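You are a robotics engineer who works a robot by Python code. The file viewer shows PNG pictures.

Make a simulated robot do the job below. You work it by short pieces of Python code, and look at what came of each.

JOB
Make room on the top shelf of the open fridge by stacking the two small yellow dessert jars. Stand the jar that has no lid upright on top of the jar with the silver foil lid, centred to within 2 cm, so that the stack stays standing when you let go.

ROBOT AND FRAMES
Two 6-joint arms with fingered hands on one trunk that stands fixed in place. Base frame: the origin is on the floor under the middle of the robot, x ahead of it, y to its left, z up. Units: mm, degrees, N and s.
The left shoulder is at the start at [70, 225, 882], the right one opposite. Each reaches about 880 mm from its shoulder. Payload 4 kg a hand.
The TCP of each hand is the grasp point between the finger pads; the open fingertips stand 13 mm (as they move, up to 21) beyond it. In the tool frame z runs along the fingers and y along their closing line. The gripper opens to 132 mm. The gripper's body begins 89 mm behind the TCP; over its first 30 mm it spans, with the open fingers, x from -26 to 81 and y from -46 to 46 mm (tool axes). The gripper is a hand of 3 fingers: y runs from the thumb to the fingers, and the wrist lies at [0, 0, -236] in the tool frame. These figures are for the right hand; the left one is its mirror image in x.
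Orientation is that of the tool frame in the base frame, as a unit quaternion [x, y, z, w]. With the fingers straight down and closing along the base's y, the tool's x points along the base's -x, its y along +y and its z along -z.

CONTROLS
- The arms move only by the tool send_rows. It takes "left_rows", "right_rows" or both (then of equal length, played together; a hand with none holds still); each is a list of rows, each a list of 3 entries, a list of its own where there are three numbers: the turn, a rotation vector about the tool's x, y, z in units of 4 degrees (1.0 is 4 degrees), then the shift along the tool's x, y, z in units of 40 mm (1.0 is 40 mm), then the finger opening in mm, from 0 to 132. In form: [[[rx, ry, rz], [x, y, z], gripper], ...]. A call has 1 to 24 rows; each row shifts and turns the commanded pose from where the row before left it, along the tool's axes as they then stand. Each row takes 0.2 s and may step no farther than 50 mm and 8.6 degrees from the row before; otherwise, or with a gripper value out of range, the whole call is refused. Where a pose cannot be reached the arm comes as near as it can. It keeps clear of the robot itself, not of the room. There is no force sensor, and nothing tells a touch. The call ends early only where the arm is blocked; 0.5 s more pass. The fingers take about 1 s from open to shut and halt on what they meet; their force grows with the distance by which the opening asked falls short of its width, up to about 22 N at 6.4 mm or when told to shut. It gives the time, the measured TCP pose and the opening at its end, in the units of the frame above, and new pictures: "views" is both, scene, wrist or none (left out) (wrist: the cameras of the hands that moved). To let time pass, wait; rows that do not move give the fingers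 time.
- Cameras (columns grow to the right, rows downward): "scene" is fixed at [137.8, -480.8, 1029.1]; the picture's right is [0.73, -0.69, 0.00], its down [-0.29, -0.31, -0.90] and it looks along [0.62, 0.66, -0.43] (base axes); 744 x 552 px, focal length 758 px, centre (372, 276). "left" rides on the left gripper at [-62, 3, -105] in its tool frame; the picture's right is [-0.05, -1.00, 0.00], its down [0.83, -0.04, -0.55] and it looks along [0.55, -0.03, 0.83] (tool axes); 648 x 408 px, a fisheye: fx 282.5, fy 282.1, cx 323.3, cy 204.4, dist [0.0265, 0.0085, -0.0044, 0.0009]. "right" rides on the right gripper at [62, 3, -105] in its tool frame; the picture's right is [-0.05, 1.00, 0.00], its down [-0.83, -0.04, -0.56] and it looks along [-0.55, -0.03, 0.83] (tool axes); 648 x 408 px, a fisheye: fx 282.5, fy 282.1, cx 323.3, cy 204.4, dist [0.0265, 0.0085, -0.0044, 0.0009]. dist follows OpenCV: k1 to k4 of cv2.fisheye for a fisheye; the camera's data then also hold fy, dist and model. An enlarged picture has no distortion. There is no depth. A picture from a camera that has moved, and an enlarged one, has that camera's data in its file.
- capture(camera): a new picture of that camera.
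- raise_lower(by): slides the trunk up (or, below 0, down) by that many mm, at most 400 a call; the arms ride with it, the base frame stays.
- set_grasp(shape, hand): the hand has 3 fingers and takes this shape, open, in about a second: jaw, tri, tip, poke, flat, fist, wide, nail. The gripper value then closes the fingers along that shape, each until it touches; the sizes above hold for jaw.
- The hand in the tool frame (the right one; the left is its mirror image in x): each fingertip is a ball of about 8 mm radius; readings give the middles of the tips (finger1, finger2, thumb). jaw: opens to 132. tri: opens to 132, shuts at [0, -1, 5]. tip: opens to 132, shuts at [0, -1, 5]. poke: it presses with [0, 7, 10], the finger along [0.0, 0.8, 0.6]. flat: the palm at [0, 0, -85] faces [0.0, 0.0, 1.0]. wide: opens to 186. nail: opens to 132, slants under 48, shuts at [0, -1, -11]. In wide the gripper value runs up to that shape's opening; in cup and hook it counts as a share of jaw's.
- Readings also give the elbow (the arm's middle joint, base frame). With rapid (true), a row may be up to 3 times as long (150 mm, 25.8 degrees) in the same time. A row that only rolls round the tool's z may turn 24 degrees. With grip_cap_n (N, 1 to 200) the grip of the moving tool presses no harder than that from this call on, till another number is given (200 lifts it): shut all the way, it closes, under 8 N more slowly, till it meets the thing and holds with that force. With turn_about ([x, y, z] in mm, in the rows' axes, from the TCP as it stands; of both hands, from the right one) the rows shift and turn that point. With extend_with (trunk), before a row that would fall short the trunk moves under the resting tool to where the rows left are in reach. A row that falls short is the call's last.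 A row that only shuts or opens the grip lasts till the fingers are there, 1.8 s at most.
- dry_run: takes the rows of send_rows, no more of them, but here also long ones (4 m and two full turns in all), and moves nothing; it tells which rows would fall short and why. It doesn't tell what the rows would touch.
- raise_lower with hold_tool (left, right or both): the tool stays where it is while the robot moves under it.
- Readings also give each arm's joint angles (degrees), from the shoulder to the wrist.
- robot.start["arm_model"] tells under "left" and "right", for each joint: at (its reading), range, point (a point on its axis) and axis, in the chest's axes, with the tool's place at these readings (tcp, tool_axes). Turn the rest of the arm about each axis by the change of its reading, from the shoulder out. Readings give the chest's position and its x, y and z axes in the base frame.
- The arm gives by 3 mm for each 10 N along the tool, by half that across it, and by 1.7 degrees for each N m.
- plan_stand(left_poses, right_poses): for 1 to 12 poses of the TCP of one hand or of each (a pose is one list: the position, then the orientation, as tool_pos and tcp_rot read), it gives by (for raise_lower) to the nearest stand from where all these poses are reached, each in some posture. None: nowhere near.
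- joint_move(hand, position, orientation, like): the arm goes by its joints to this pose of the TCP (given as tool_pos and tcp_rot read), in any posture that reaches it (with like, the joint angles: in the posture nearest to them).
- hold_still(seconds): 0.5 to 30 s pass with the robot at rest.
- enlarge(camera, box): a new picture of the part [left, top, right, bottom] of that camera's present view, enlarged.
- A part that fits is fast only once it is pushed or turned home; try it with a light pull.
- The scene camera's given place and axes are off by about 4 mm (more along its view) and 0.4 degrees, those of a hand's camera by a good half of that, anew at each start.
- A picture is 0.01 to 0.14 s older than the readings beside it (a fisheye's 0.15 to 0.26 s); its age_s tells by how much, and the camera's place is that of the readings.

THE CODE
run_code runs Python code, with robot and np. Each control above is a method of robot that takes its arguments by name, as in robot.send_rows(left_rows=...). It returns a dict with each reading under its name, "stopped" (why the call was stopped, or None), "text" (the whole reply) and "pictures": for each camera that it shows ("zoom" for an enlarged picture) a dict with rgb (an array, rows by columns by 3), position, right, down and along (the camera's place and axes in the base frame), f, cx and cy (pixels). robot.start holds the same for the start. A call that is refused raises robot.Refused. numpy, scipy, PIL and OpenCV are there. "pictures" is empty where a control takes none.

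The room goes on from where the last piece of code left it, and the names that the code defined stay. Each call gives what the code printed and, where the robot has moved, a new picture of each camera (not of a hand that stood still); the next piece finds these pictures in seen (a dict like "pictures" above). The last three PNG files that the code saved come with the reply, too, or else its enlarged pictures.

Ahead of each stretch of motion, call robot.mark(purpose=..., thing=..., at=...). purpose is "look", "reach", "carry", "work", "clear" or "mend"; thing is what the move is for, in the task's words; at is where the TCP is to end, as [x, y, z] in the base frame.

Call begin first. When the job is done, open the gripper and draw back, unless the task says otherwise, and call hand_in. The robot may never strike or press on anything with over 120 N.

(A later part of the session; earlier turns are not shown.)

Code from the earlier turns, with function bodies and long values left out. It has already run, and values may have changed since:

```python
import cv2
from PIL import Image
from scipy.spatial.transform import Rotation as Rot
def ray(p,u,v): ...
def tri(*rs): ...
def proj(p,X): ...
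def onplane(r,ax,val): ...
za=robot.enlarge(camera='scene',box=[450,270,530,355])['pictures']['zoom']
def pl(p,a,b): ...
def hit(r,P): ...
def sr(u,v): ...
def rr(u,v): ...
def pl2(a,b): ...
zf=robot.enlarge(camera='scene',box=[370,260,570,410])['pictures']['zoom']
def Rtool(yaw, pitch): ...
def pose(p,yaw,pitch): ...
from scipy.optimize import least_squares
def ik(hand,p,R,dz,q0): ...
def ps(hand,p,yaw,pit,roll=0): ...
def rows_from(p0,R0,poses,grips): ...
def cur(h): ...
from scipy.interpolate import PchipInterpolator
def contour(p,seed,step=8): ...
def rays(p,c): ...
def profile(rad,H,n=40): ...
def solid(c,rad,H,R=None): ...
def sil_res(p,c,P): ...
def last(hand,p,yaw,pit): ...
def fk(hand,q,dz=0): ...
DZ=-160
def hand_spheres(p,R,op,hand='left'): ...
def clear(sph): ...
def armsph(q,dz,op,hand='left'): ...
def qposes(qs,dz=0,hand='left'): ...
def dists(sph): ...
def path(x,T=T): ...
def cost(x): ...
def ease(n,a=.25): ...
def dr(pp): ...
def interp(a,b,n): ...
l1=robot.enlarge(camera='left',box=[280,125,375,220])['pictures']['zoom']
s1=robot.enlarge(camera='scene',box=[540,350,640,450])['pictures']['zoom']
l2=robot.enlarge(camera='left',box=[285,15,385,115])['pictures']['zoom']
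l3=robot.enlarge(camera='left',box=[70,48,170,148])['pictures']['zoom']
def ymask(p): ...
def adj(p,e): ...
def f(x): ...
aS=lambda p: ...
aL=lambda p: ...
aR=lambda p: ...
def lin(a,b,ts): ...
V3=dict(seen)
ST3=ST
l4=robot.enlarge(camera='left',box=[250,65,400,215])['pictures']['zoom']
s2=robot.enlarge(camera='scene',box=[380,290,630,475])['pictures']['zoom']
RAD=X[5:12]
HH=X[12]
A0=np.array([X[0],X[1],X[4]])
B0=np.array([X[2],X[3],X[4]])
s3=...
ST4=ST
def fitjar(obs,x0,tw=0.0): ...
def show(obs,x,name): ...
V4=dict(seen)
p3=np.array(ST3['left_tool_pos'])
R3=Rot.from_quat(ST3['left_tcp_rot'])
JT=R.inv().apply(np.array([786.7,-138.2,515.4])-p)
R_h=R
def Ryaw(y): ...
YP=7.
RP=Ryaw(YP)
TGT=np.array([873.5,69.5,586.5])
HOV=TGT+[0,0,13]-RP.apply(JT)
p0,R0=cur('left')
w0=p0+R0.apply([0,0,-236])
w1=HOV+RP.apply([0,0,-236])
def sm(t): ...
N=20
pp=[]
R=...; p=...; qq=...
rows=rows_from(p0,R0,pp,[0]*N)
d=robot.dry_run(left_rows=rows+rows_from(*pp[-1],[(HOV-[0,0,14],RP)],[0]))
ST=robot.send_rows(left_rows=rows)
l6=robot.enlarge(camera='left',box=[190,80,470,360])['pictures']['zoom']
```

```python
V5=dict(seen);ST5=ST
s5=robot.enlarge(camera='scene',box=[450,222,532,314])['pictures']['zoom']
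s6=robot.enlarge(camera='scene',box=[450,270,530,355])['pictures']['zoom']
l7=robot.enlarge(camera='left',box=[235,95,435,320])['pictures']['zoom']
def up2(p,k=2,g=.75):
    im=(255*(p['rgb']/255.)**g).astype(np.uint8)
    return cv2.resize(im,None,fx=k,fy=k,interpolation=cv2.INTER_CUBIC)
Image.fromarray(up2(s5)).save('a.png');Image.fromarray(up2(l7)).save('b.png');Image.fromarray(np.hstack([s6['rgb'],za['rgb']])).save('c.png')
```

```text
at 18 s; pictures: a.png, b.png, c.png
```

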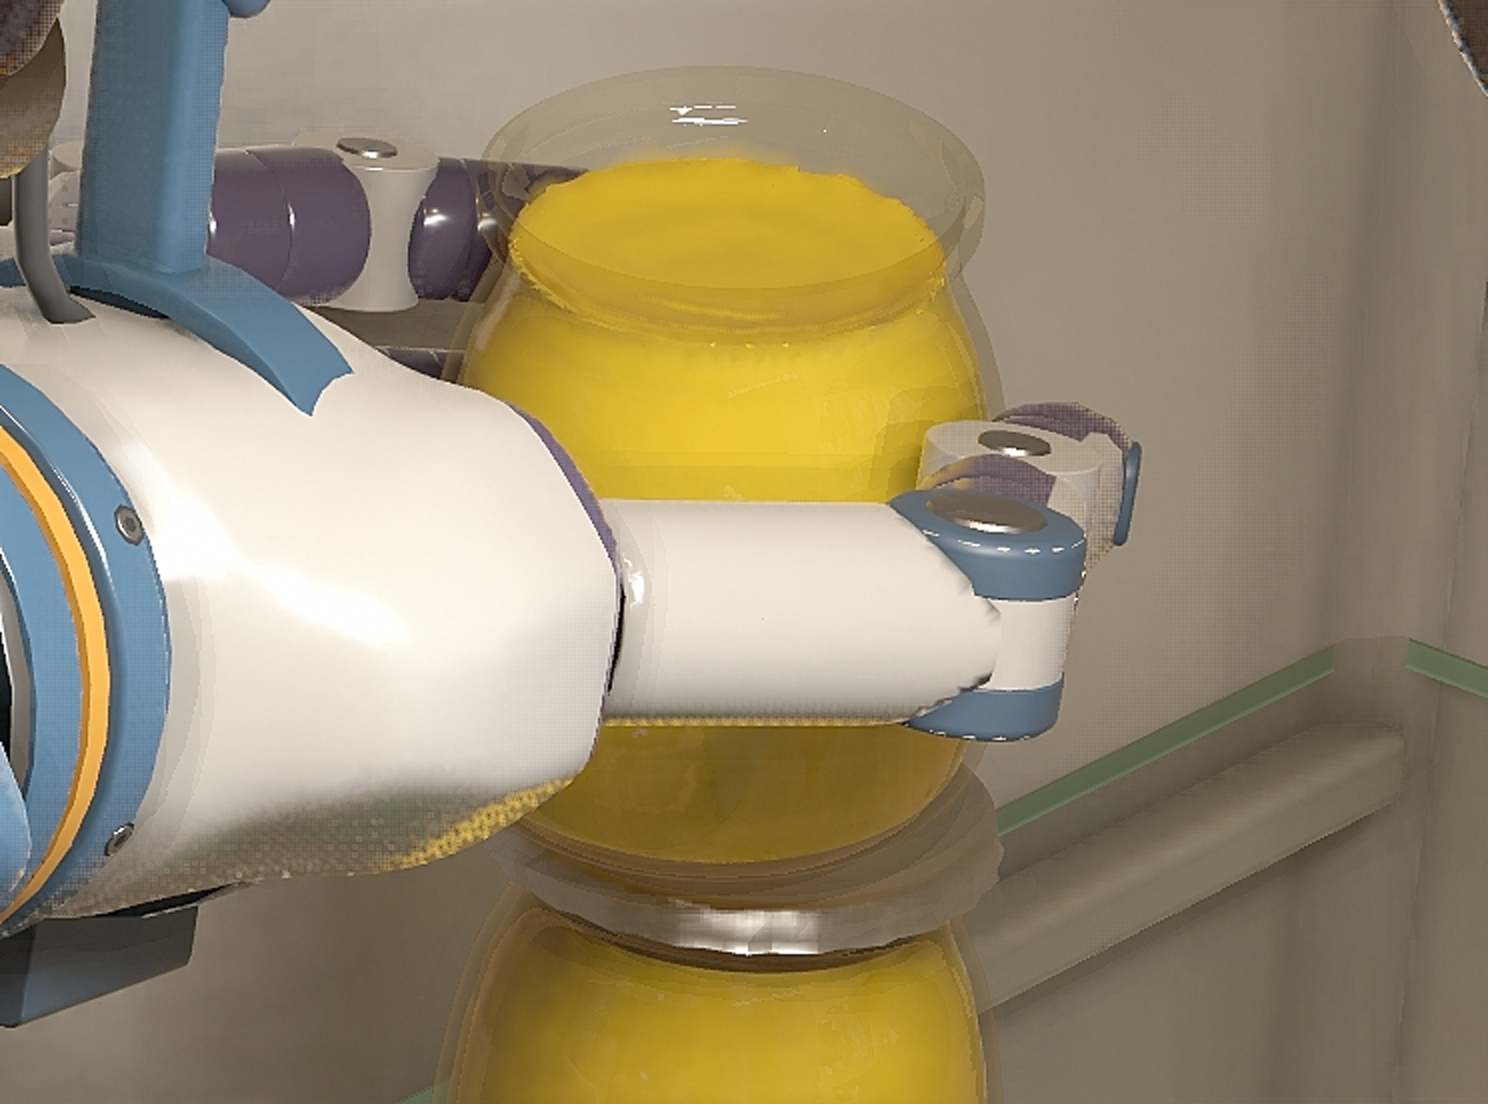

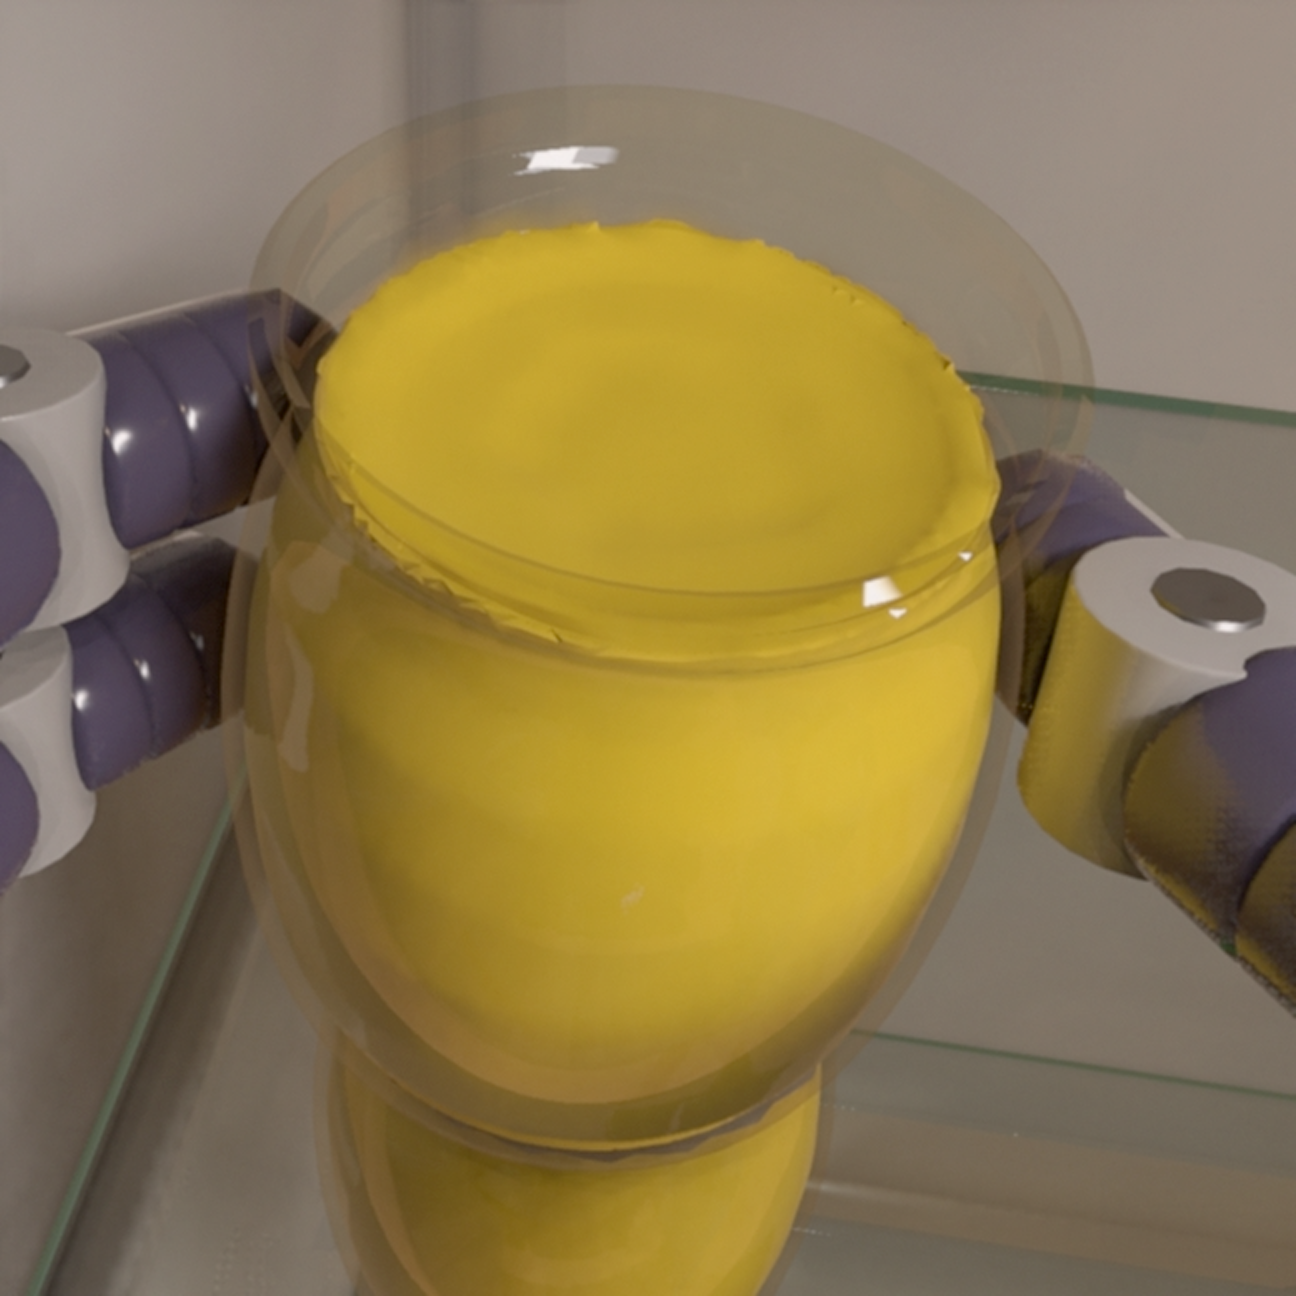

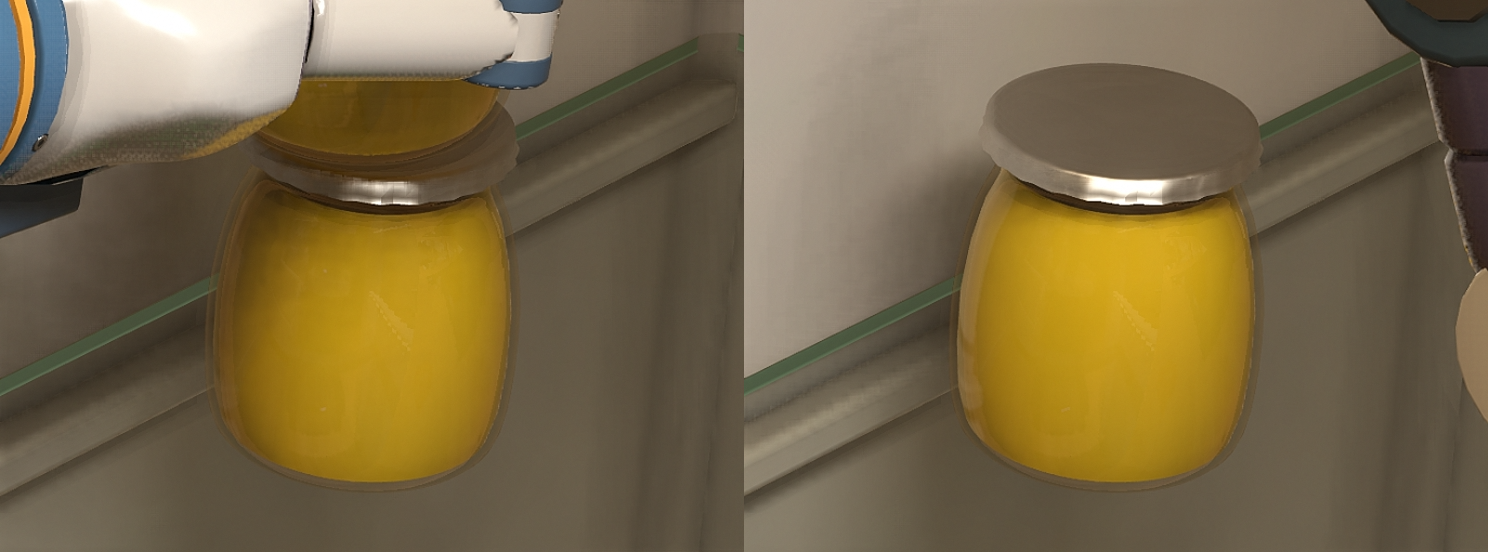

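```python
from scipy.spatial import ConvexHull
TH2=np.linspace(0,2*np.pi,180,endpoint=False)
def circ(c,Rj,r,z): return c+Rj.apply(np.stack([r*np.cos(TH2),r*np.sin(TH2),z+0*TH2],1))
I=Rot.identity()
rimobs=[(aS(s1),np.array([(355,64),(290,75),(250,102),(440,76),(500,112),(400,205),(330,194),(275,165),(470,200)],float)),
        (aL(l1),np.array([(330,116),(250,135),(205,168),(410,132),(458,175),(335,277),(260,260),(410,265)],float)),
        (aL(l4),np.array([(320,43),(230,54),(440,66),(510,103),(390,191),(300,186),(220,165),(470,180)],float))]
s=least_squares(lambda y:np.concatenate([sil_res(p,k,circ(A0,I,y[0],y[1])) for p,k in rimobs]),[26,68]);print('rim r,h',s.x.round(1),np.abs(s.fun).max().round(1));RR_,RH_=s.x
def glass(c,Rj,off,zb_):
    r,z=profile(RAD,HH,24);r=np.r_[RAD[0]+off-2.2,r[:-3]+off];z=np.r_[zb_,z[:-3]]
    return np.vstack([circ(c,Rj,a,b) for a,b in zip(r,z)])
gobs=[(aS(s1),np.array([(198,280),(190,330),(188,380),(196,420),(215,450),(250,482),(300,505),(350,514),(400,514),(440,502),(475,475),(500,440),(517,385),(526,320),(525,260)],float),A0),
      (aL(l2),np.array([(162,400),(168,490),(200,537),(260,556),(330,562),(400,549),(440,520),(466,430),(480,320)],float),A0),
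      (aS(za),np.array([(206,340),(210,410),(240,452),(300,482),(370,492),(440,484),(485,455),(510,400),(520,300)],float),B0)]
s=least_squares(lambda y:np.concatenate([sil_res(p,k,glass(c,I,*y)) for p,k,c in gobs]),[1.7,-3]);print('glass',s.x.round(1),np.abs(s.fun).max().round(1));GO,GZ=s.x
h=lambda L:(np.array(L,float)+.5)/2-.5
rimS=h([(730,66),(620,80),(530,112),(850,83),(940,130),(740,288),(850,274),(930,240),(620,268),(540,232)])
bodS=h([(1000,390),(720,879),(820,866),(900,828),(955,770),(600,862),(540,835),(445,375)])
rimL=h([(620,84),(450,112),(330,178),(262,260),(800,113),(950,190),(1050,280),(730,595),(560,570),(430,520),(340,450),(880,577),(980,540)])
bodL=h([(232,590),(222,690),(235,830),(275,950),(330,1035),(1022,620),(1005,760),(960,885),(890,985),(840,1045)])
def fitheld(obs,x0):
    def g(x):
        Rj=Rot.from_rotvec(np.radians([x[3],x[4],0]))
        return np.concatenate([np.r_[sil_res(p,kr,circ(x[:3],Rj,RR_,RH_)),sil_res(p,kb,glass(x[:3],Rj,GO,GZ))] for p,kr,kb in obs])
    s=least_squares(g,x0,loss='soft_l1',f_scale=.4);return s.x,float(np.sqrt(np.mean(s.fun**2)))
ob=[(aS(s5),rimS,bodS),(aL(l7),rimL,bodL)]
for nm,o in (('both',ob),('scene',ob[:1]),('left',ob[1:])):
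    x,e=fitheld(o,np.r_[871,70,598,0,0.]);print(nm,x.round(1),round(e,2))
XH,_=fitheld(ob,np.r_[871,70,598,0,0.]);Rj=Rot.from_rotvec(np.radians([XH[3],XH[4],0]))
print('lower jar',B0.round(1),'its top',(B0[2]+RH_).round(1),'lowest point of held',circ(XH[:3],Rj,RAD[0]+GO-2.2,GZ)[:,2].min().round(1))
ims=[]
for p,kr,kb in ob:
    im=up2(p,1).copy()
    for P,col in ((circ(XH[:3],Rj,RR_,RH_),(0,255,0)),(glass(XH[:3],Rj,GO,GZ),(255,0,0)),(glass(B0,I,GO,GZ),(0,255,255)),(circ(B0,I,RR_,RH_),(255,0,255))):
        cv2.polylines(im,[cv2.convexHull(proj(p,P).round().astype(np.int32))],True,col,1)
    ims.append(np.pad(im,((0,648-im.shape[0]),(0,0),(0,0))))
im=up2(l6,1).copy()
for P,col in ((glass(XH[:3],Rj,GO,GZ),(255,0,0)),(glass(B0,I,GO,GZ),(0,255,255))): cv2.polylines(im,[cv2.convexHull(proj(aL(l6),P).round().astype(np.int32))],True,col,1)
Image.fromarray(np.hstack(ims+[im])).save('a.png')
```

```text
rim r,h [25.5 67.9] 1.0
glass [ 1.7 -2.7] 1.8
both [870.8  69.  599.    1.9  -4.9] 2.1
scene [871.8  77.2 595.1   2.   -4.7] 0.4
left [872.3  69.4 599.    2.5  -5.5] 0.37
lower jar [873.2  71.2 518.9] its top 586.8 lowest point of held 593.9
at 18 s; pictures: none, as the robot has not moved
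```

```python
l8=robot.enlarge(camera='left',box=[265,250,385,360])['pictures']['zoom']
im=up2(l8).copy()
for P,col in ((glass(B0,I,GO,GZ),(0,255,255)),):
    cv2.polylines(im,[cv2.convexHull((proj(aL(l8),P)*2+.5).round().astype(np.int32))],True,col,1)
Image.fromarray(im).save('l8.png')
p,R=cur('left');print(R.as_matrix().round(3),l7['position'],p+R.apply([-62,3,-105]))
tp=p+R.apply(ST['left_fingertips'])
for a,b in (((148,203),None),):pass
for nm,loc,uv in (('thumb PIP',(-13.2,-60.1,-48.8),(986,511)),('thumb DIP',(-11.7,-45.5,-17.8),(1014,443)),('finger DIP',(-22.6,39.5,-13),(367,148))):
    print(nm,(proj(aS(s5),p+R.apply(loc))[0]*2+.5).round(),uv)
print('px per mm',2*s5['f']/1000)
```

```text
[[-0.168 -0.134  0.977]
 [-0.028  0.991  0.131]
 [-0.985 -0.006 -0.17 ]] [782.   66.4 712.1] [780.02832974  66.19376067 711.91370932]
thumb PIP [1039.  512.] (986, 511)
thumb DIP [1056.  443.] (1014, 443)
finger DIP [405. 138.] (367, 148)
px per mm 9.0996
at 18 s; pictures: l8.png
```

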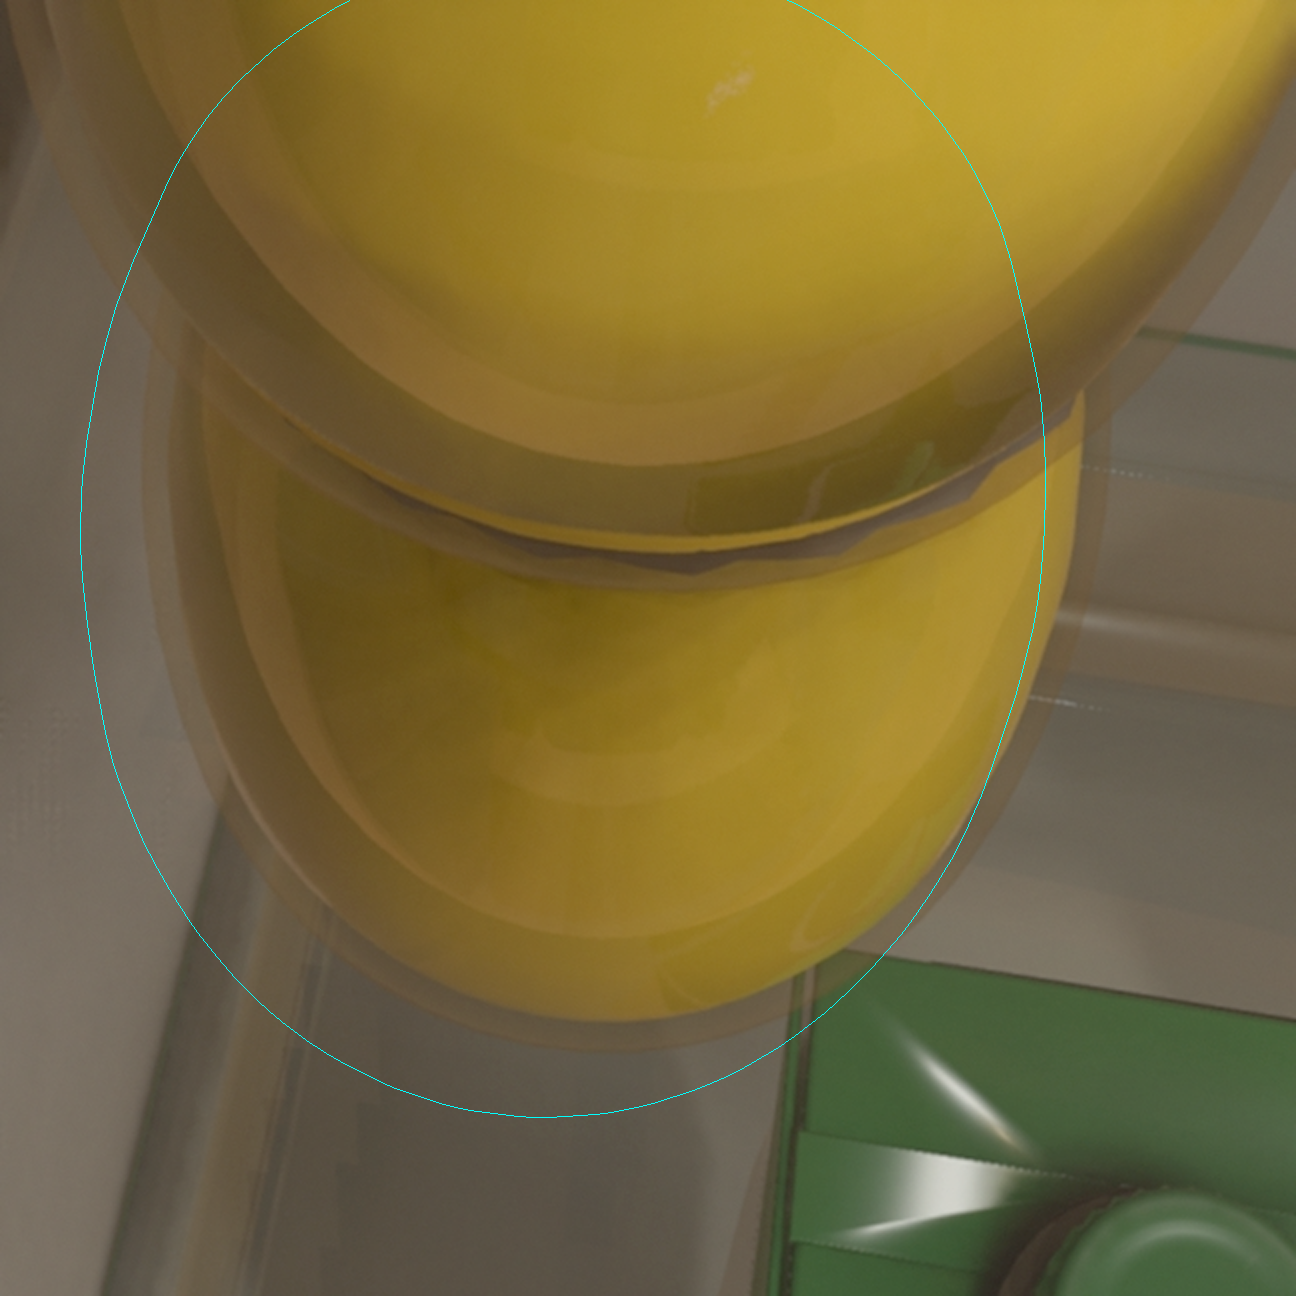

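```python
hh=lambda L:(np.array(L,float)+.5)/2-.5
lowL=hh([(142,470),(156,620),(200,780),(280,900),(400,1000),(500,1040),(610,1052),(720,1040),(850,982),(950,890),(1030,760),(1085,620),(1110,460)])
topL8=hh([(660,592),(500,570),(330,495),(190,385),(860,563),(1020,482)])
def shifted(p,d):
    q=dict(p);q['position']=p['position']+d;return q
def g(x):
    Rj=Rot.from_rotvec(np.radians([x[3],x[4],0]));d=x[5:8]
    L7=shifted(aL(l7),d);L8=shifted(aL(l8),d);Gl=glass(x[:3],Rj,GO,GZ);Ri=circ(x[:3],Rj,RR_,RH_)
    return np.r_[sil_res(aS(s5),rimS,Ri),sil_res(aS(s5),bodS,Gl),sil_res(L7,rimL,Ri),sil_res(L7,bodL,Gl),sil_res(L8,topL8,Gl),sil_res(L8,lowL,glass(B0,I,GO,GZ))]
s=least_squares(g,np.r_[XH,0,0,0],loss='soft_l1',f_scale=.4);print(s.x.round(1),np.sqrt(np.mean(s.fun**2)).round(2))
XH=s.x[:5];DH=s.x[5:8];Rj=Rot.from_rotvec(np.radians([XH[3],XH[4],0]))
base=XH[:3]+Rj.apply([0,0,GZ]);LID=B0+[0,0,RH_+.3]
print('base centre',base.round(1),'lid',LID.round(1),'diff',(base-LID).round(1))
p,R=cur('left');print('jar centre in tool',R.inv().apply(XH[:3]+Rj.apply([0,0,35])-(p+DH)).round(1))
```

```text
[867.3  72.8 598.    2.1  -5.1  -4.    3.7  -1.3] 0.48
base centre [867.5  72.9 595.3] lid [873.2  71.2 587.1] diff [-5.7  1.8  8.2]
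jar centre in tool [-0.1 -6.7 -5.5]
at 18 s; pictures: none, as the robot has not moved
```

```python
p0,R0=cur('left');piv=base-DH
corr=Rj.inv().as_rotvec();mv=LID-base+[0,-0.8,-0.5]
pp=[]
for t in np.linspace(0,1,9)[1:]:
    a=sm(t/.65);b=sm((t-.1)/.9)
    Q=Rot.from_rotvec(corr*a)
    pp.append((piv+mv*[a,a,b]+Q.apply(p0-piv),Q*R0))
qq=np.array(ST['left_joint angles'])
for p,R in pp:
    qq,e=ik('left',p,R.as_matrix(),DZ,qq);print(p.round(1),qq.round(1),'PIP outer y',round((p+DH+R.apply([-20,48,-48]))[1]+11,1))
rows=rows_from(p0,R0,pp,[0]*8)
d=robot.dry_run(left_rows=rows);print(d['text'])
if d['text'].startswith('every row'):
    robot.mark(purpose='carry',thing='the jar that has no lid, onto the jar with the silver foil lid',at=[float(v) for v in pp[-1][0]])
    ST=robot.send_rows(left_rows=rows);print(ST['text'])
    s7=robot.enlarge(camera='scene',box=[450,222,532,314])['pictures']['zoom']
    l9=robot.enlarge(camera='left',box=[235,95,435,345])['pictures']['zoom']
    Image.fromarray(up2(s7)).save('s7.png');Image.fromarray(up2(l9)).save('l9.png')
```

```text
[873.5  75.1 632.9] [116.  -20.2   0.   56.4  55.2  29.3  52.9] PIP outer y 131.7
[875.5  74.8 632.2] [115.8 -20.    0.   55.2  58.   27.7  50.2] PIP outer y 131.7
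[878.1  74.4 630.8] [115.4 -19.7   0.   53.7  61.9  25.8  46.5] PIP outer y 131.6
[880.3  74.1 629. ] [115.  -19.5   0.   52.2  65.8  24.4  42.6] PIP outer y 131.6
[881.4  74.  627.1] [114.6 -19.3   0.   51.3  67.9  23.7  40.5] PIP outer y 131.6
[881.5  74.  625.5] [114.5 -19.3   0.   51.3  67.7  23.7  40.7] PIP outer y 131.6
[881.5  74.  624.3] [114.3 -19.3   0.   51.2  67.5  23.8  40.9] PIP outer y 131.6
[881.5  74.  623.9] [114.3 -19.3   0.   51.2  67.4  23.8  41. ] PIP outer y 131.6
every row is in reach
left fingertips at the last pose, as now bent (base frame): [[886.0, 100.0, 633.0], [879.0, 105.0, 610.0], [890.0, 37.0, 624.0]]
t: 19.8
left_tool_pos: [883.0, 72.7, 627.4]
left_tcp_rot: [-0.062, 0.789, 0.029, 0.61]
left_opening: 49.9
left_shape: jaw
left_fingertips: [[-12.7, 24.8, 5.0], [12.5, 32.1, 4.5], [-0.4, -38.8, 3.9]]
left_joint angles: [115.2, -19.5, 0.0, 52.6, 65.7, 23.9, 42.9]
left_elbow: [358.7, 117.8, 826.2]
right_tool_pos: [477.6, -223.9, 824.9]
right_tcp_rot: [-0.001, 1.0, 0.0, -0.012]
right_opening: 131.8
right_shape: jaw
right_fingertips: [[13.2, 74.4, 5.4], [-12.5, 73.6, 4.8], [0.4, -75.2, 4.3]]
right_joint angles: [171.9, -0.3, 0.0, 81.5, 0.3, -90.7, -90.0]
right_elbow: [145.2, -225.1, 1038.5]
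left joints allow a turn about the tool's z of: [210.0, -130.0]
trunk travel left (down, up): [-255.0, 585.0]
chest position: [12.9, -0.3, 723.0]
chest axes: [[0.9998, 0.0, -0.0183], [0.0, 1.0, 0.0002], [0.0183, -0.0002, 0.9998]]
at 20 s; pictures: scene, left, s7.png, l9.png
```

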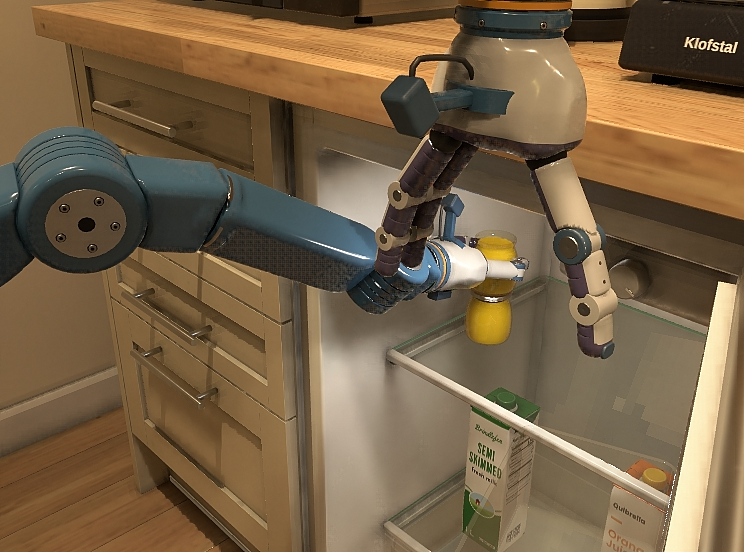

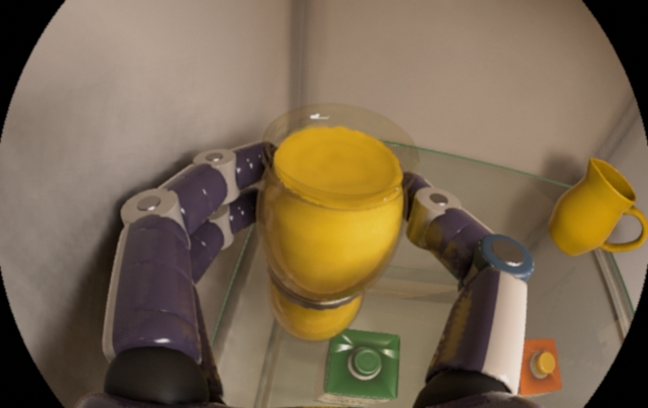

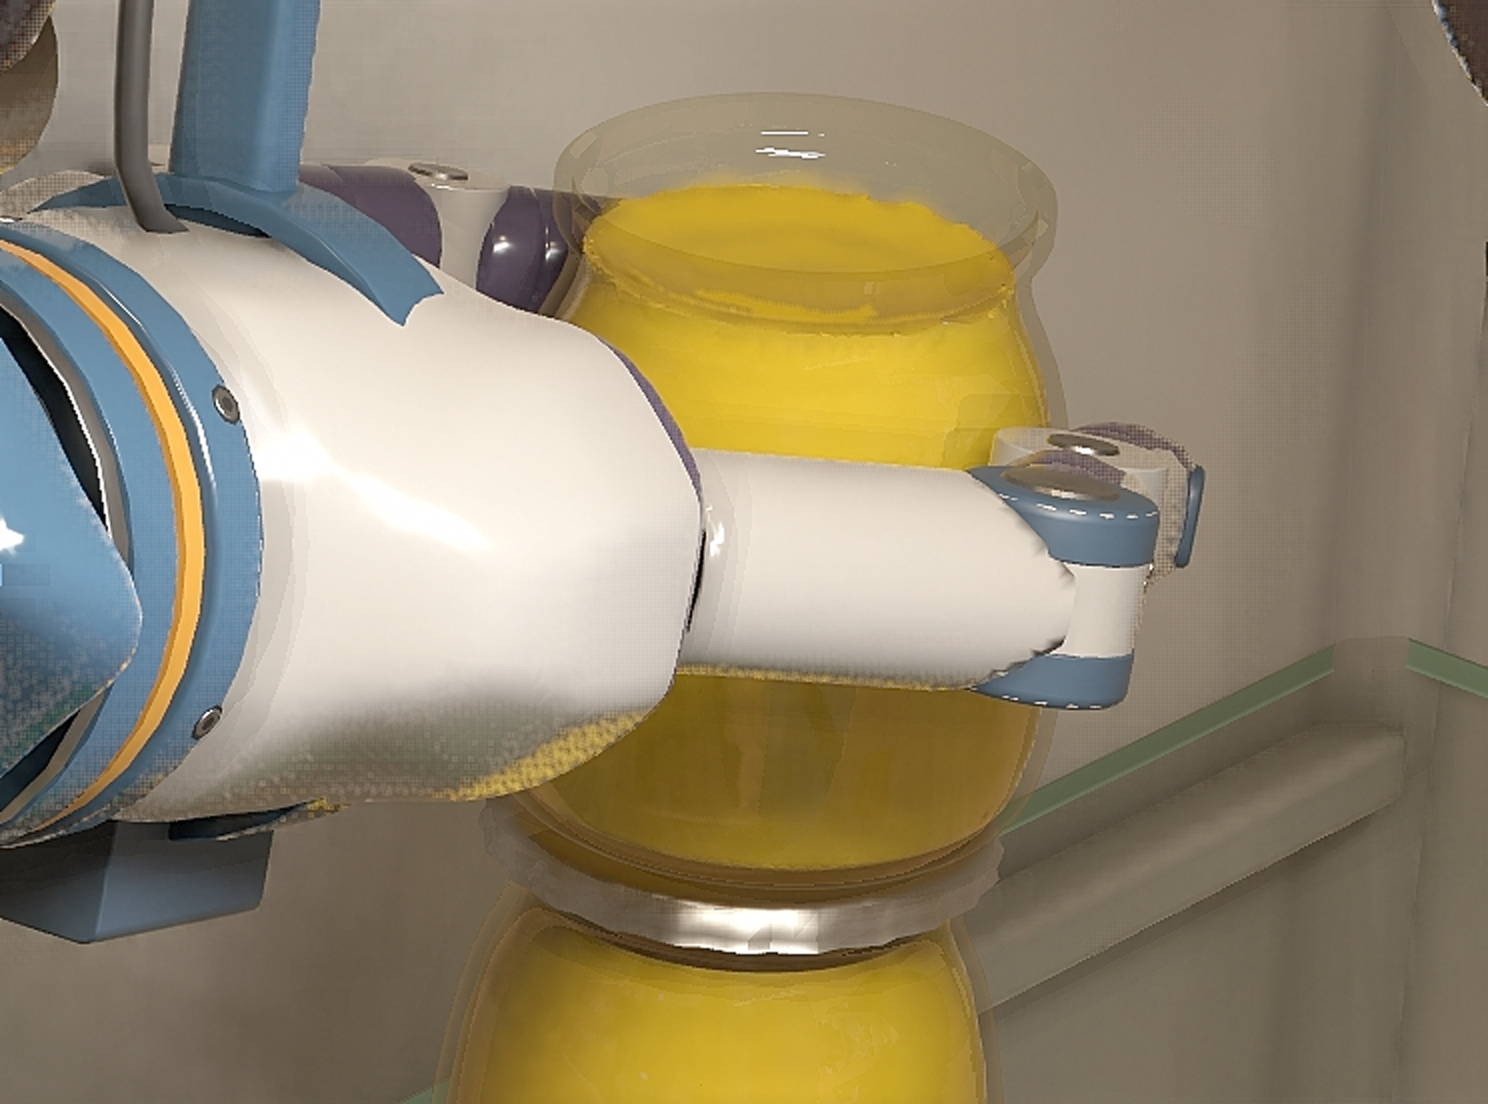

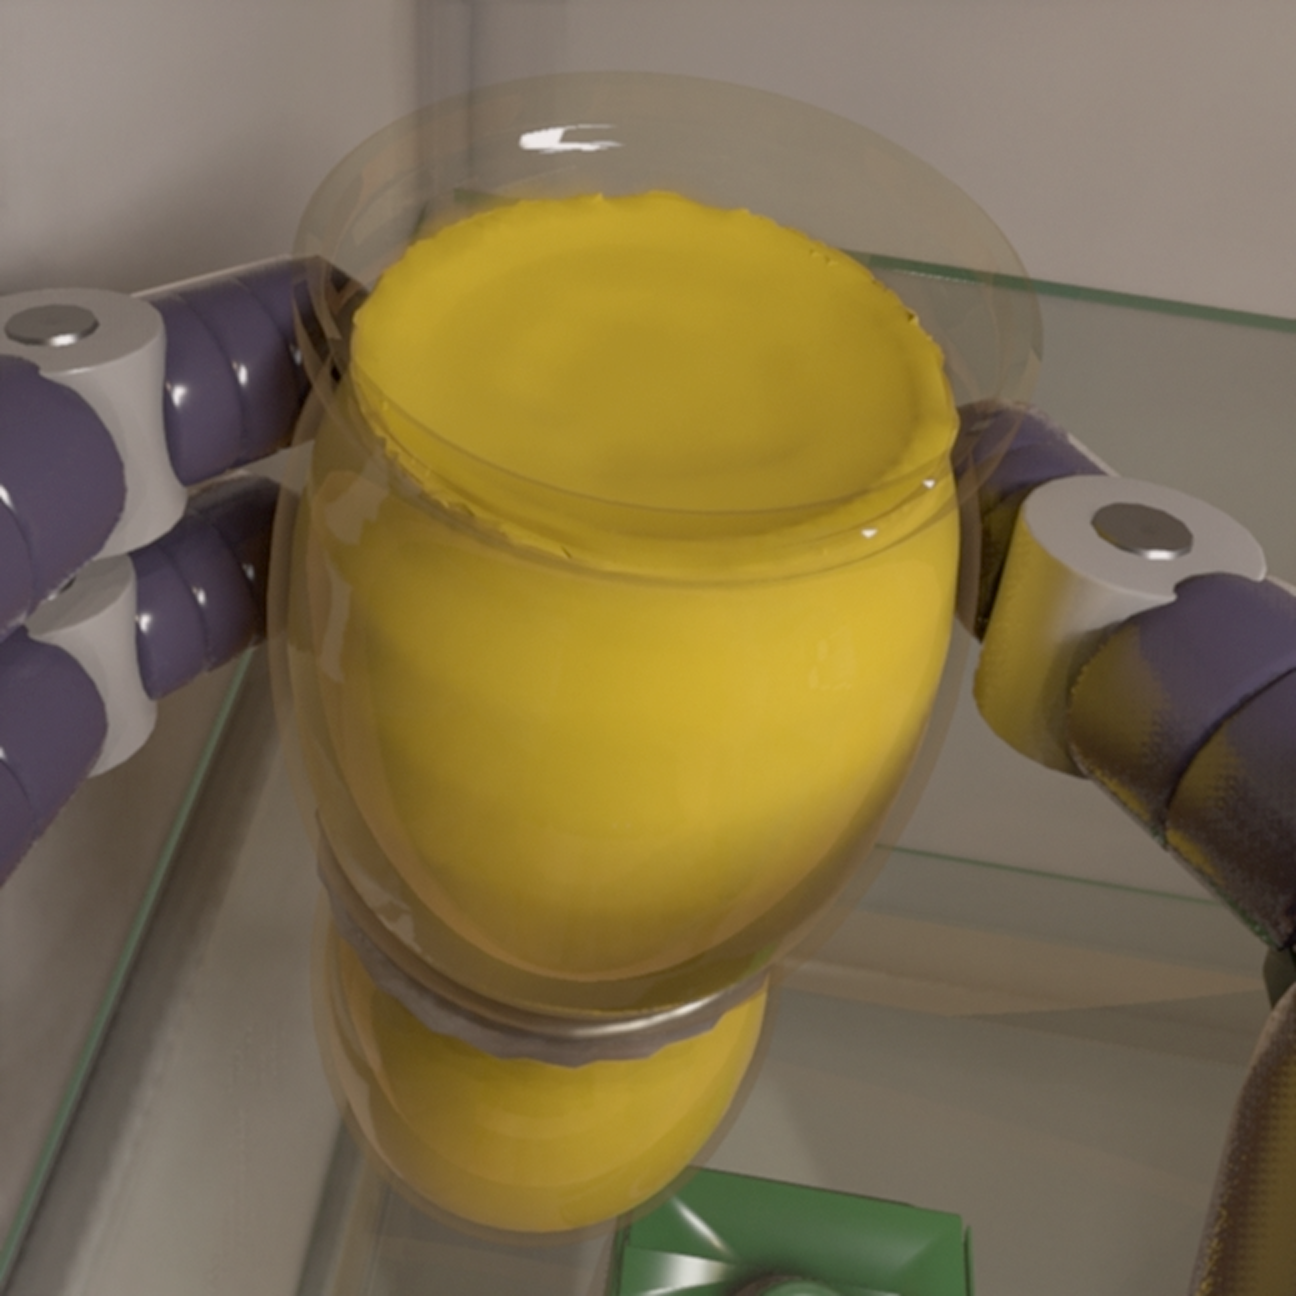

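```python
rimS2=hh([(780,92),(680,99),(590,128),(900,107),(1000,147),(840,272),(940,262),(1020,236),(720,260),(620,225)])
bodS2=hh([(1066,420),(1048,735),(1020,800),(960,858),(880,881),(800,885),(700,873),(610,848),(540,810)])
rimL2=hh([(620,71),(480,90),(370,145),(305,220),(780,96),(910,163),(1000,245),(725,512),(570,493),(450,448),(370,388),(850,497),(940,464)])
bodL2=hh([(277,520),(268,610),(279,720),(310,815),(979,540),(966,650),(925,770),(860,870),(800,935)])
lowL2=hh([(311,980),(326,1070),(370,1160),(440,1220),(550,1245),(660,1216),(730,1140),(770,1055)])
def g(x):
    Rj=Rot.from_rotvec(np.radians([x[3],x[4],0]));d=x[5:8]
    L=shifted(aL(l9),d);Gl=glass(x[:3],Rj,GO,GZ);Ri=circ(x[:3],Rj,RR_,RH_)
    return np.r_[sil_res(aS(s7),rimS2,Ri),sil_res(aS(s7),bodS2,Gl),sil_res(L,rimL2,Ri),sil_res(L,bodL2,Gl),sil_res(L,lowL2,glass(B0,I,GO,GZ))]
s=least_squares(g,np.r_[873,70,590,0,0,DH],loss='soft_l1',f_scale=.4);print(s.x.round(1),np.sqrt(np.mean(s.fun**2)).round(2))
XH=s.x[:5];DH=s.x[5:8];Rj=Rot.from_rotvec(np.radians([XH[3],XH[4],0]))
base=XH[:3]+Rj.apply([0,0,GZ]);print('base - lid',(base-LID).round(1))
c=robot.capture(camera='left');print(c['text'],c['pictures']['left']['position'],l9['position'])
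print(pp[-1][1].as_quat().round(3),np.degrees((cur('left')[1]*pp[-1][1].inv()).as_rotvec()).round(1))
```

```text
[874.1  70.4 593.5  -0.   -0.1  -3.3   3.4  -1. ] 0.41
base - lid [ 0.9 -0.7  3.6]
taken [797.   68.4 714.1] [797.   68.4 714.1]
[-0.063  0.791  0.029  0.608] [ 0.1 -0.4 -0.1]
at 20 s; pictures: none, as the robot has not moved
```

```python
for nm,s_ in (('pre',ST3),('grasp',ST4),('hover',ST5),('now',ST)):
    P,Q,_=fk('left',np.array(s_['left_joint angles']),DZ)
    print(nm,(np.array(s_['left_tool_pos'])-P).round(1),np.degrees((Rot.from_quat(s_['left_tcp_rot'])*Rot.from_matrix(Q).inv()).as_rotvec()).round(2),s_['chest axes'][2],s_['right_tool_pos'])
l10=robot.enlarge(camera='left',box=[235,95,435,320])['pictures']['zoom']
g0=cv2.cvtColor(l7['rgb'],cv2.COLOR_RGB2GRAY).astype(np.float32);g1=cv2.cvtColor(l10['rgb'],cv2.COLOR_RGB2GRAY).astype(np.float32)
for nm,(a,b,c_,d_) in dict(rim_top=(200,30,420,60),rim_front=(300,285,420,310),knuckle=(560,270,640,330),right_edge=(470,380,512,440)).items():
    m=cv2.matchTemplate(g1[b-12:d_+12,a-12:min(648,c_+8)],g0[b:d_,a:c_],cv2.TM_CCOEFF_NORMED);_,mx,_,loc=cv2.minMaxLoc(m);print(nm,loc[0]-12,loc[1]-12,round(mx,2))
print('px/mm',l7['f']/100)
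s8=robot.enlarge(camera='scene',box=[468,282,516,312])['pictures']['zoom']
```

```text
pre [ 3.9 -0.3  0.6] [ 0.02 -0.1  -0.05] [0.0192, 0.0, 0.9998] [478.1, -223.8, 824.8]
grasp [ 3.6  0.1 -0.3] [-0.03 -0.03 -0.05] [0.019, -0.0001, 0.9998] [478.1, -223.8, 824.7]
hover [ 3.4 -0.4 -0.9] [-0.01 -0.06  0.03] [0.0194, -0.0001, 0.9998] [478.3, -223.8, 824.5]
now [ 3.8 -0.3  0.3] [-0.01 -0.11  0.18] [0.0183, -0.0002, 0.9998] [477.6, -223.9, 824.9]
rim_top -7 -3 0.98
rim_front 3 -7 0.95
knuckle 0 0 0.98
right_edge 0 -2 0.97
px/mm 7.332999999999999
at 20 s; pictures: 168_zoom.png, 169_zoom.png
```

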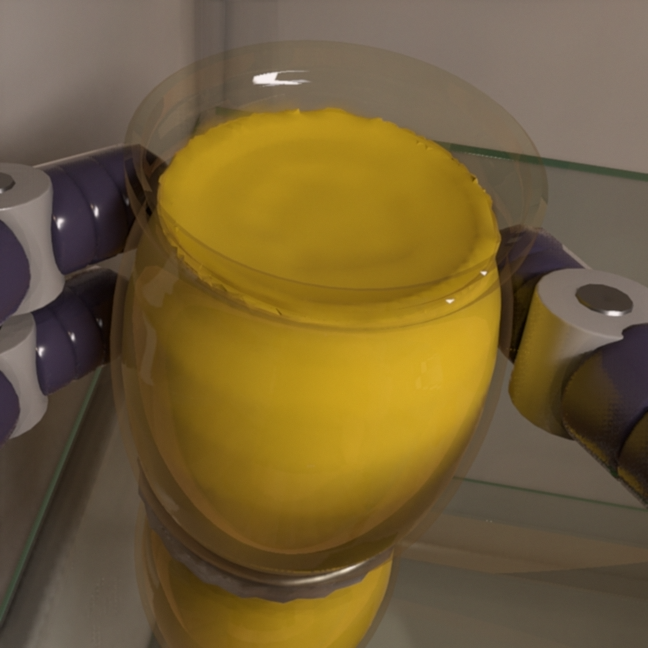

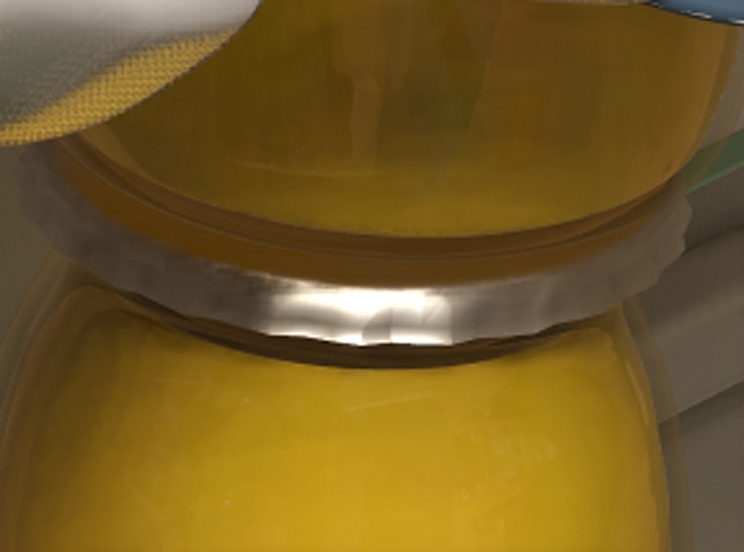

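```python
p0,R0=cur('left');yv=R0.apply([0,1,0])
pp=[(p0-2.5*yv+[0,0,1.5],R0),(p0-6*yv+[0,0,3],R0),(p0-6.5*yv+[0,0,3],R0)]
rows=rows_from(p0,R0,pp,[77,77,77])
d=robot.dry_run(left_rows=rows);print(d['text'])
if d['text'].startswith('every row'):
    robot.mark(purpose='clear',thing='the stacked dessert jars',at=[700.,25.,650.])
    ST=robot.send_rows(left_rows=rows);print(ST['text'])
    s9=robot.enlarge(camera='scene',box=[440,222,545,352])['pictures']['zoom']
    l11=robot.enlarge(camera='left',box=[190,80,470,360])['pictures']['zoom']
```

```text
every row is in reach
left fingertips at the last pose, as now bent (base frame): [[887.0, 94.0, 637.0], [880.0, 99.0, 613.0], [891.0, 30.0, 627.0]]
t: 20.9
left_tool_pos: [882.7, 66.3, 626.7]
left_tcp_rot: [-0.061, 0.791, 0.028, 0.608]
left_opening: 78.9
left_shape: jaw
left_fingertips: [[-12.5, 49.9, 4.5], [12.4, 49.2, 4.8], [0.6, -48.2, 4.3]]
left_joint angles: [114.8, -20.0, 0.0, 51.4, 68.5, 23.9, 40.3]
left_elbow: [355.9, 115.5, 821.7]
right_tool_pos: [478.2, -223.8, 824.7]
right_tcp_rot: [-0.001, 1.0, 0.0, -0.012]
right_opening: 131.8
right_shape: jaw
right_fingertips: [[13.2, 74.4, 5.4], [-12.5, 73.6, 4.8], [0.4, -75.2, 4.3]]
right_joint angles: [171.9, -0.3, 0.0, 81.4, 0.3, -90.8, -90.0]
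right_elbow: [145.2, -225.1, 1038.5]
left joints allow a turn about the tool's z of: [200.0, -140.0]
trunk travel left (down, up): [-255.0, 585.0]
chest position: [13.5, -0.2, 722.8]
chest axes: [[0.9998, 0.0, -0.0192], [0.0, 1.0, 0.0], [0.0192, 0.0, 0.9998]]
at 21 s; pictures: scene, left, 172_zoom.png, 173_zoom.png
```

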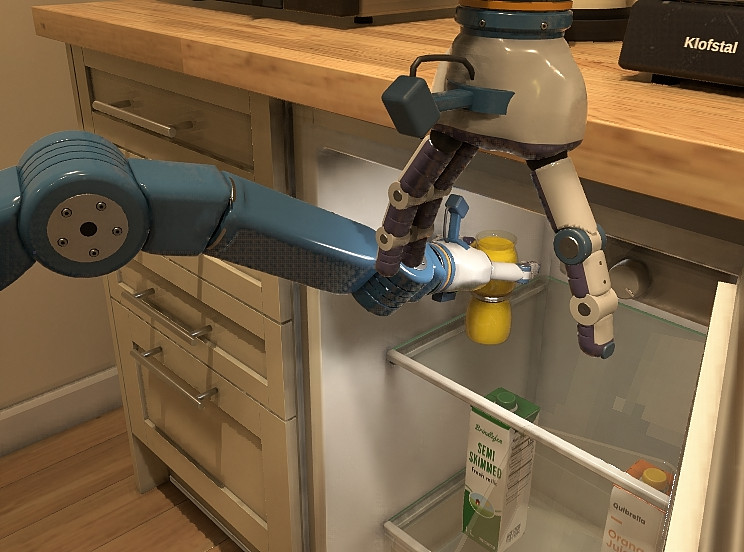

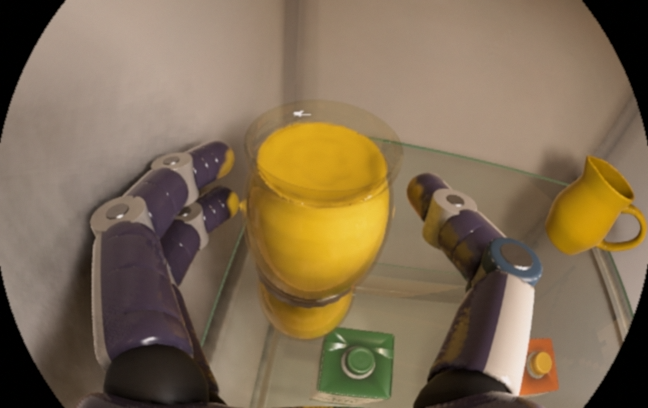

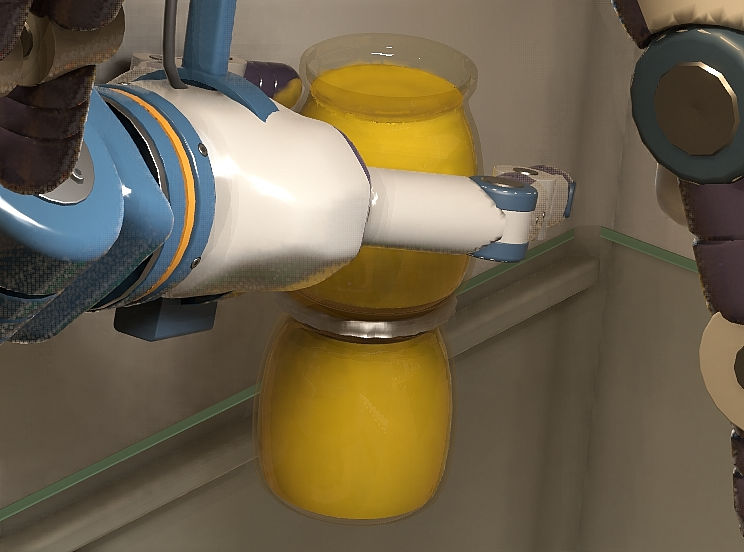

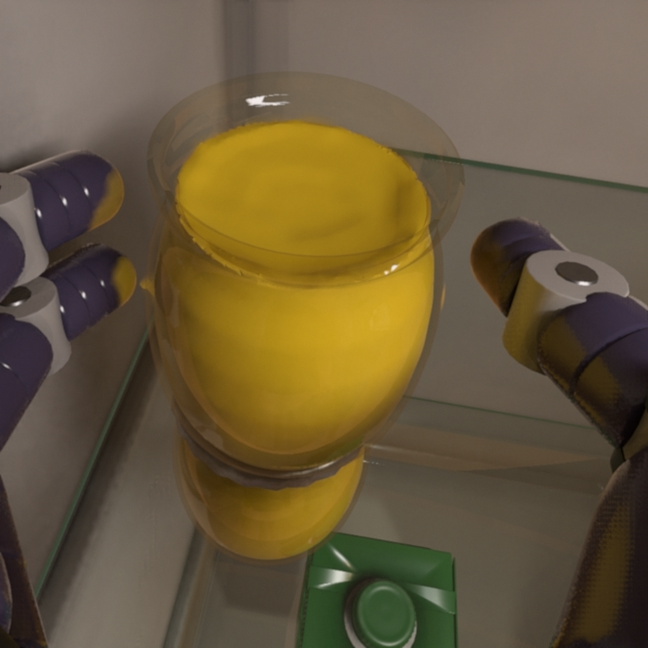

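```python
from scipy.interpolate import CubicSpline
p0,R0=cur('left');zz=R0.apply([0,0,1]);y0=np.degrees(np.arctan2(zz[1],zz[0]))
kn=np.array([[0,p0[0],p0[1],p0[2],y0],[30,p0[0]-30,p0[1]-3,p0[2]+2,y0-3.5],[60,p0[0]-60,p0[1]-7.5,p0[2]+5,y0-8.5],[125,762,28,p0[2]+12,-17],[215,680,5,p0[2]+20,-31]])
sp=PchipInterpolator(kn[:,0],kn[:,1:])
N=14;pp=[]
for s_ in ease(N,.35)*215:
    v=sp(s_);pp.append((v[:3],Rot.from_euler('z',v[3]-y0,degrees=True)*R0))
qq=np.array(ST['left_joint angles'])
def fing(p,R):
    L=[((0,49.5,5),8),((0,53,-17),10),((0,53.5,-50),11),((0,-48.2,4.3),8),((0,-53,-18),10),((0,-63,-50),13)]
    return [(p+DH+R.apply(c),r) for c,r in L]
for p,R in [(p0,R0)]+pp:
    qq,e=ik('left',p,R.as_matrix(),DZ,qq);F=fing(p,R)
    print(p.round(),qq.round(1),clear([(c+DH,r) for c,r in armsph(qq,DZ,78)]),'jar gap',round(min(np.linalg.norm(c[:2]-base[:2])-r-31.7 for c,r in F),1),'wall',round(135.5-max(c[1]+r for c,r in F),1))
rows=rows_from(p0,R0,pp,[77]*8+[82,88,94,100,100,100])
d=robot.dry_run(left_rows=rows);print(d['text'])
```

```text
[883.  66. 627.] [113.8 -19.8   0.   49.7  69.9  23.7  38.4] (5, 'fr_left') jar gap 9.4 wall 5.3
[880.  66. 627.] [114.6 -19.9   0.   51.1  68.2  23.7  40.3] (6, 'fr_left') jar gap 9.1 wall 5.4
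[873.  65. 627.] [116.6 -20.3   0.   55.   63.3  23.6  46.1] (6, 'fr_left') jar gap 8.7 wall 5.7
[861.  64. 628.] [119.8 -20.9   0.   61.   55.2  23.7  55.3] (7, 'fr_left') jar gap 9.9 wall 6.4
[844.  62. 629.] [123.7 -21.6   0.   68.4  43.7  24.2  67.8] (7, 'fr_left') jar gap 14.8 wall 7.4
[822.  59. 632.] [128.2 -22.2   0.   76.8  28.6  25.8  83. ] (8, 'fr_left') jar gap 24.4 wall 7.6
[800.  49. 634.] [132.2 -22.7   0.   84.2  12.6  28.7  97.7] (14, 'fr_left') jar gap 34.0 wall 12.9
[778.  36. 637.] [135.3 -22.9   0.   90.   -1.   32.7 108.8] (18, 'fr_left') jar gap 45.6 wall 22.1
[756.  26. 639.] [137.9 -23.    0.   94.9 -10.3  37.  115.6] (20, 'fr_left') jar gap 61.8 wall 29.2
[735.  18. 642.] [140.3 -23.    0.   99.4 -17.   41.4 119.8] (22, 'fr_left') jar gap 80.2 wall 34.6
[715.  12. 643.] [142.3 -23.    0.  103.2 -21.9  45.2 122.4] (24, 'fr_left') jar gap 97.7 wall 39.2
[700.   9. 645.] [143.8 -23.    0.  105.9 -25.   48.1 123.8] (29, 'fr_left') jar gap 111.7 wall 42.3
[689.   6. 646.] [144.8 -23.    0.  107.9 -26.8  50.  124.4] (33, 'fr_left') jar gap 121.7 wall 44.0
[682.   5. 647.] [145.4 -23.    0.  109.  -27.9  51.1 124.8] (36, 'fr_left') jar gap 127.8 wall 44.9
[680.   5. 647.] [145.6 -23.    0.  109.4 -28.2  51.5 124.9] (37, 'fr_left') jar gap 129.8 wall 45.2
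left hand would fall short: row 4, 5, 6, 7, 8, 9, 10, 11, 12, 13 (row 4: the arm would meet the robot's body; short by 18.0 mm and 2.0 degrees; the last pose is in reach with the trunk moved by 200.0 mm; with extend_with the robot looks for a place from which the rows are in reach)
left fingertips at the last pose, as now bent (base frame): [[711.0, 44.0, 656.0], [705.0, 46.0, 633.0], [659.0, -35.0, 647.0]]
at 25 s; pictures: scene
```

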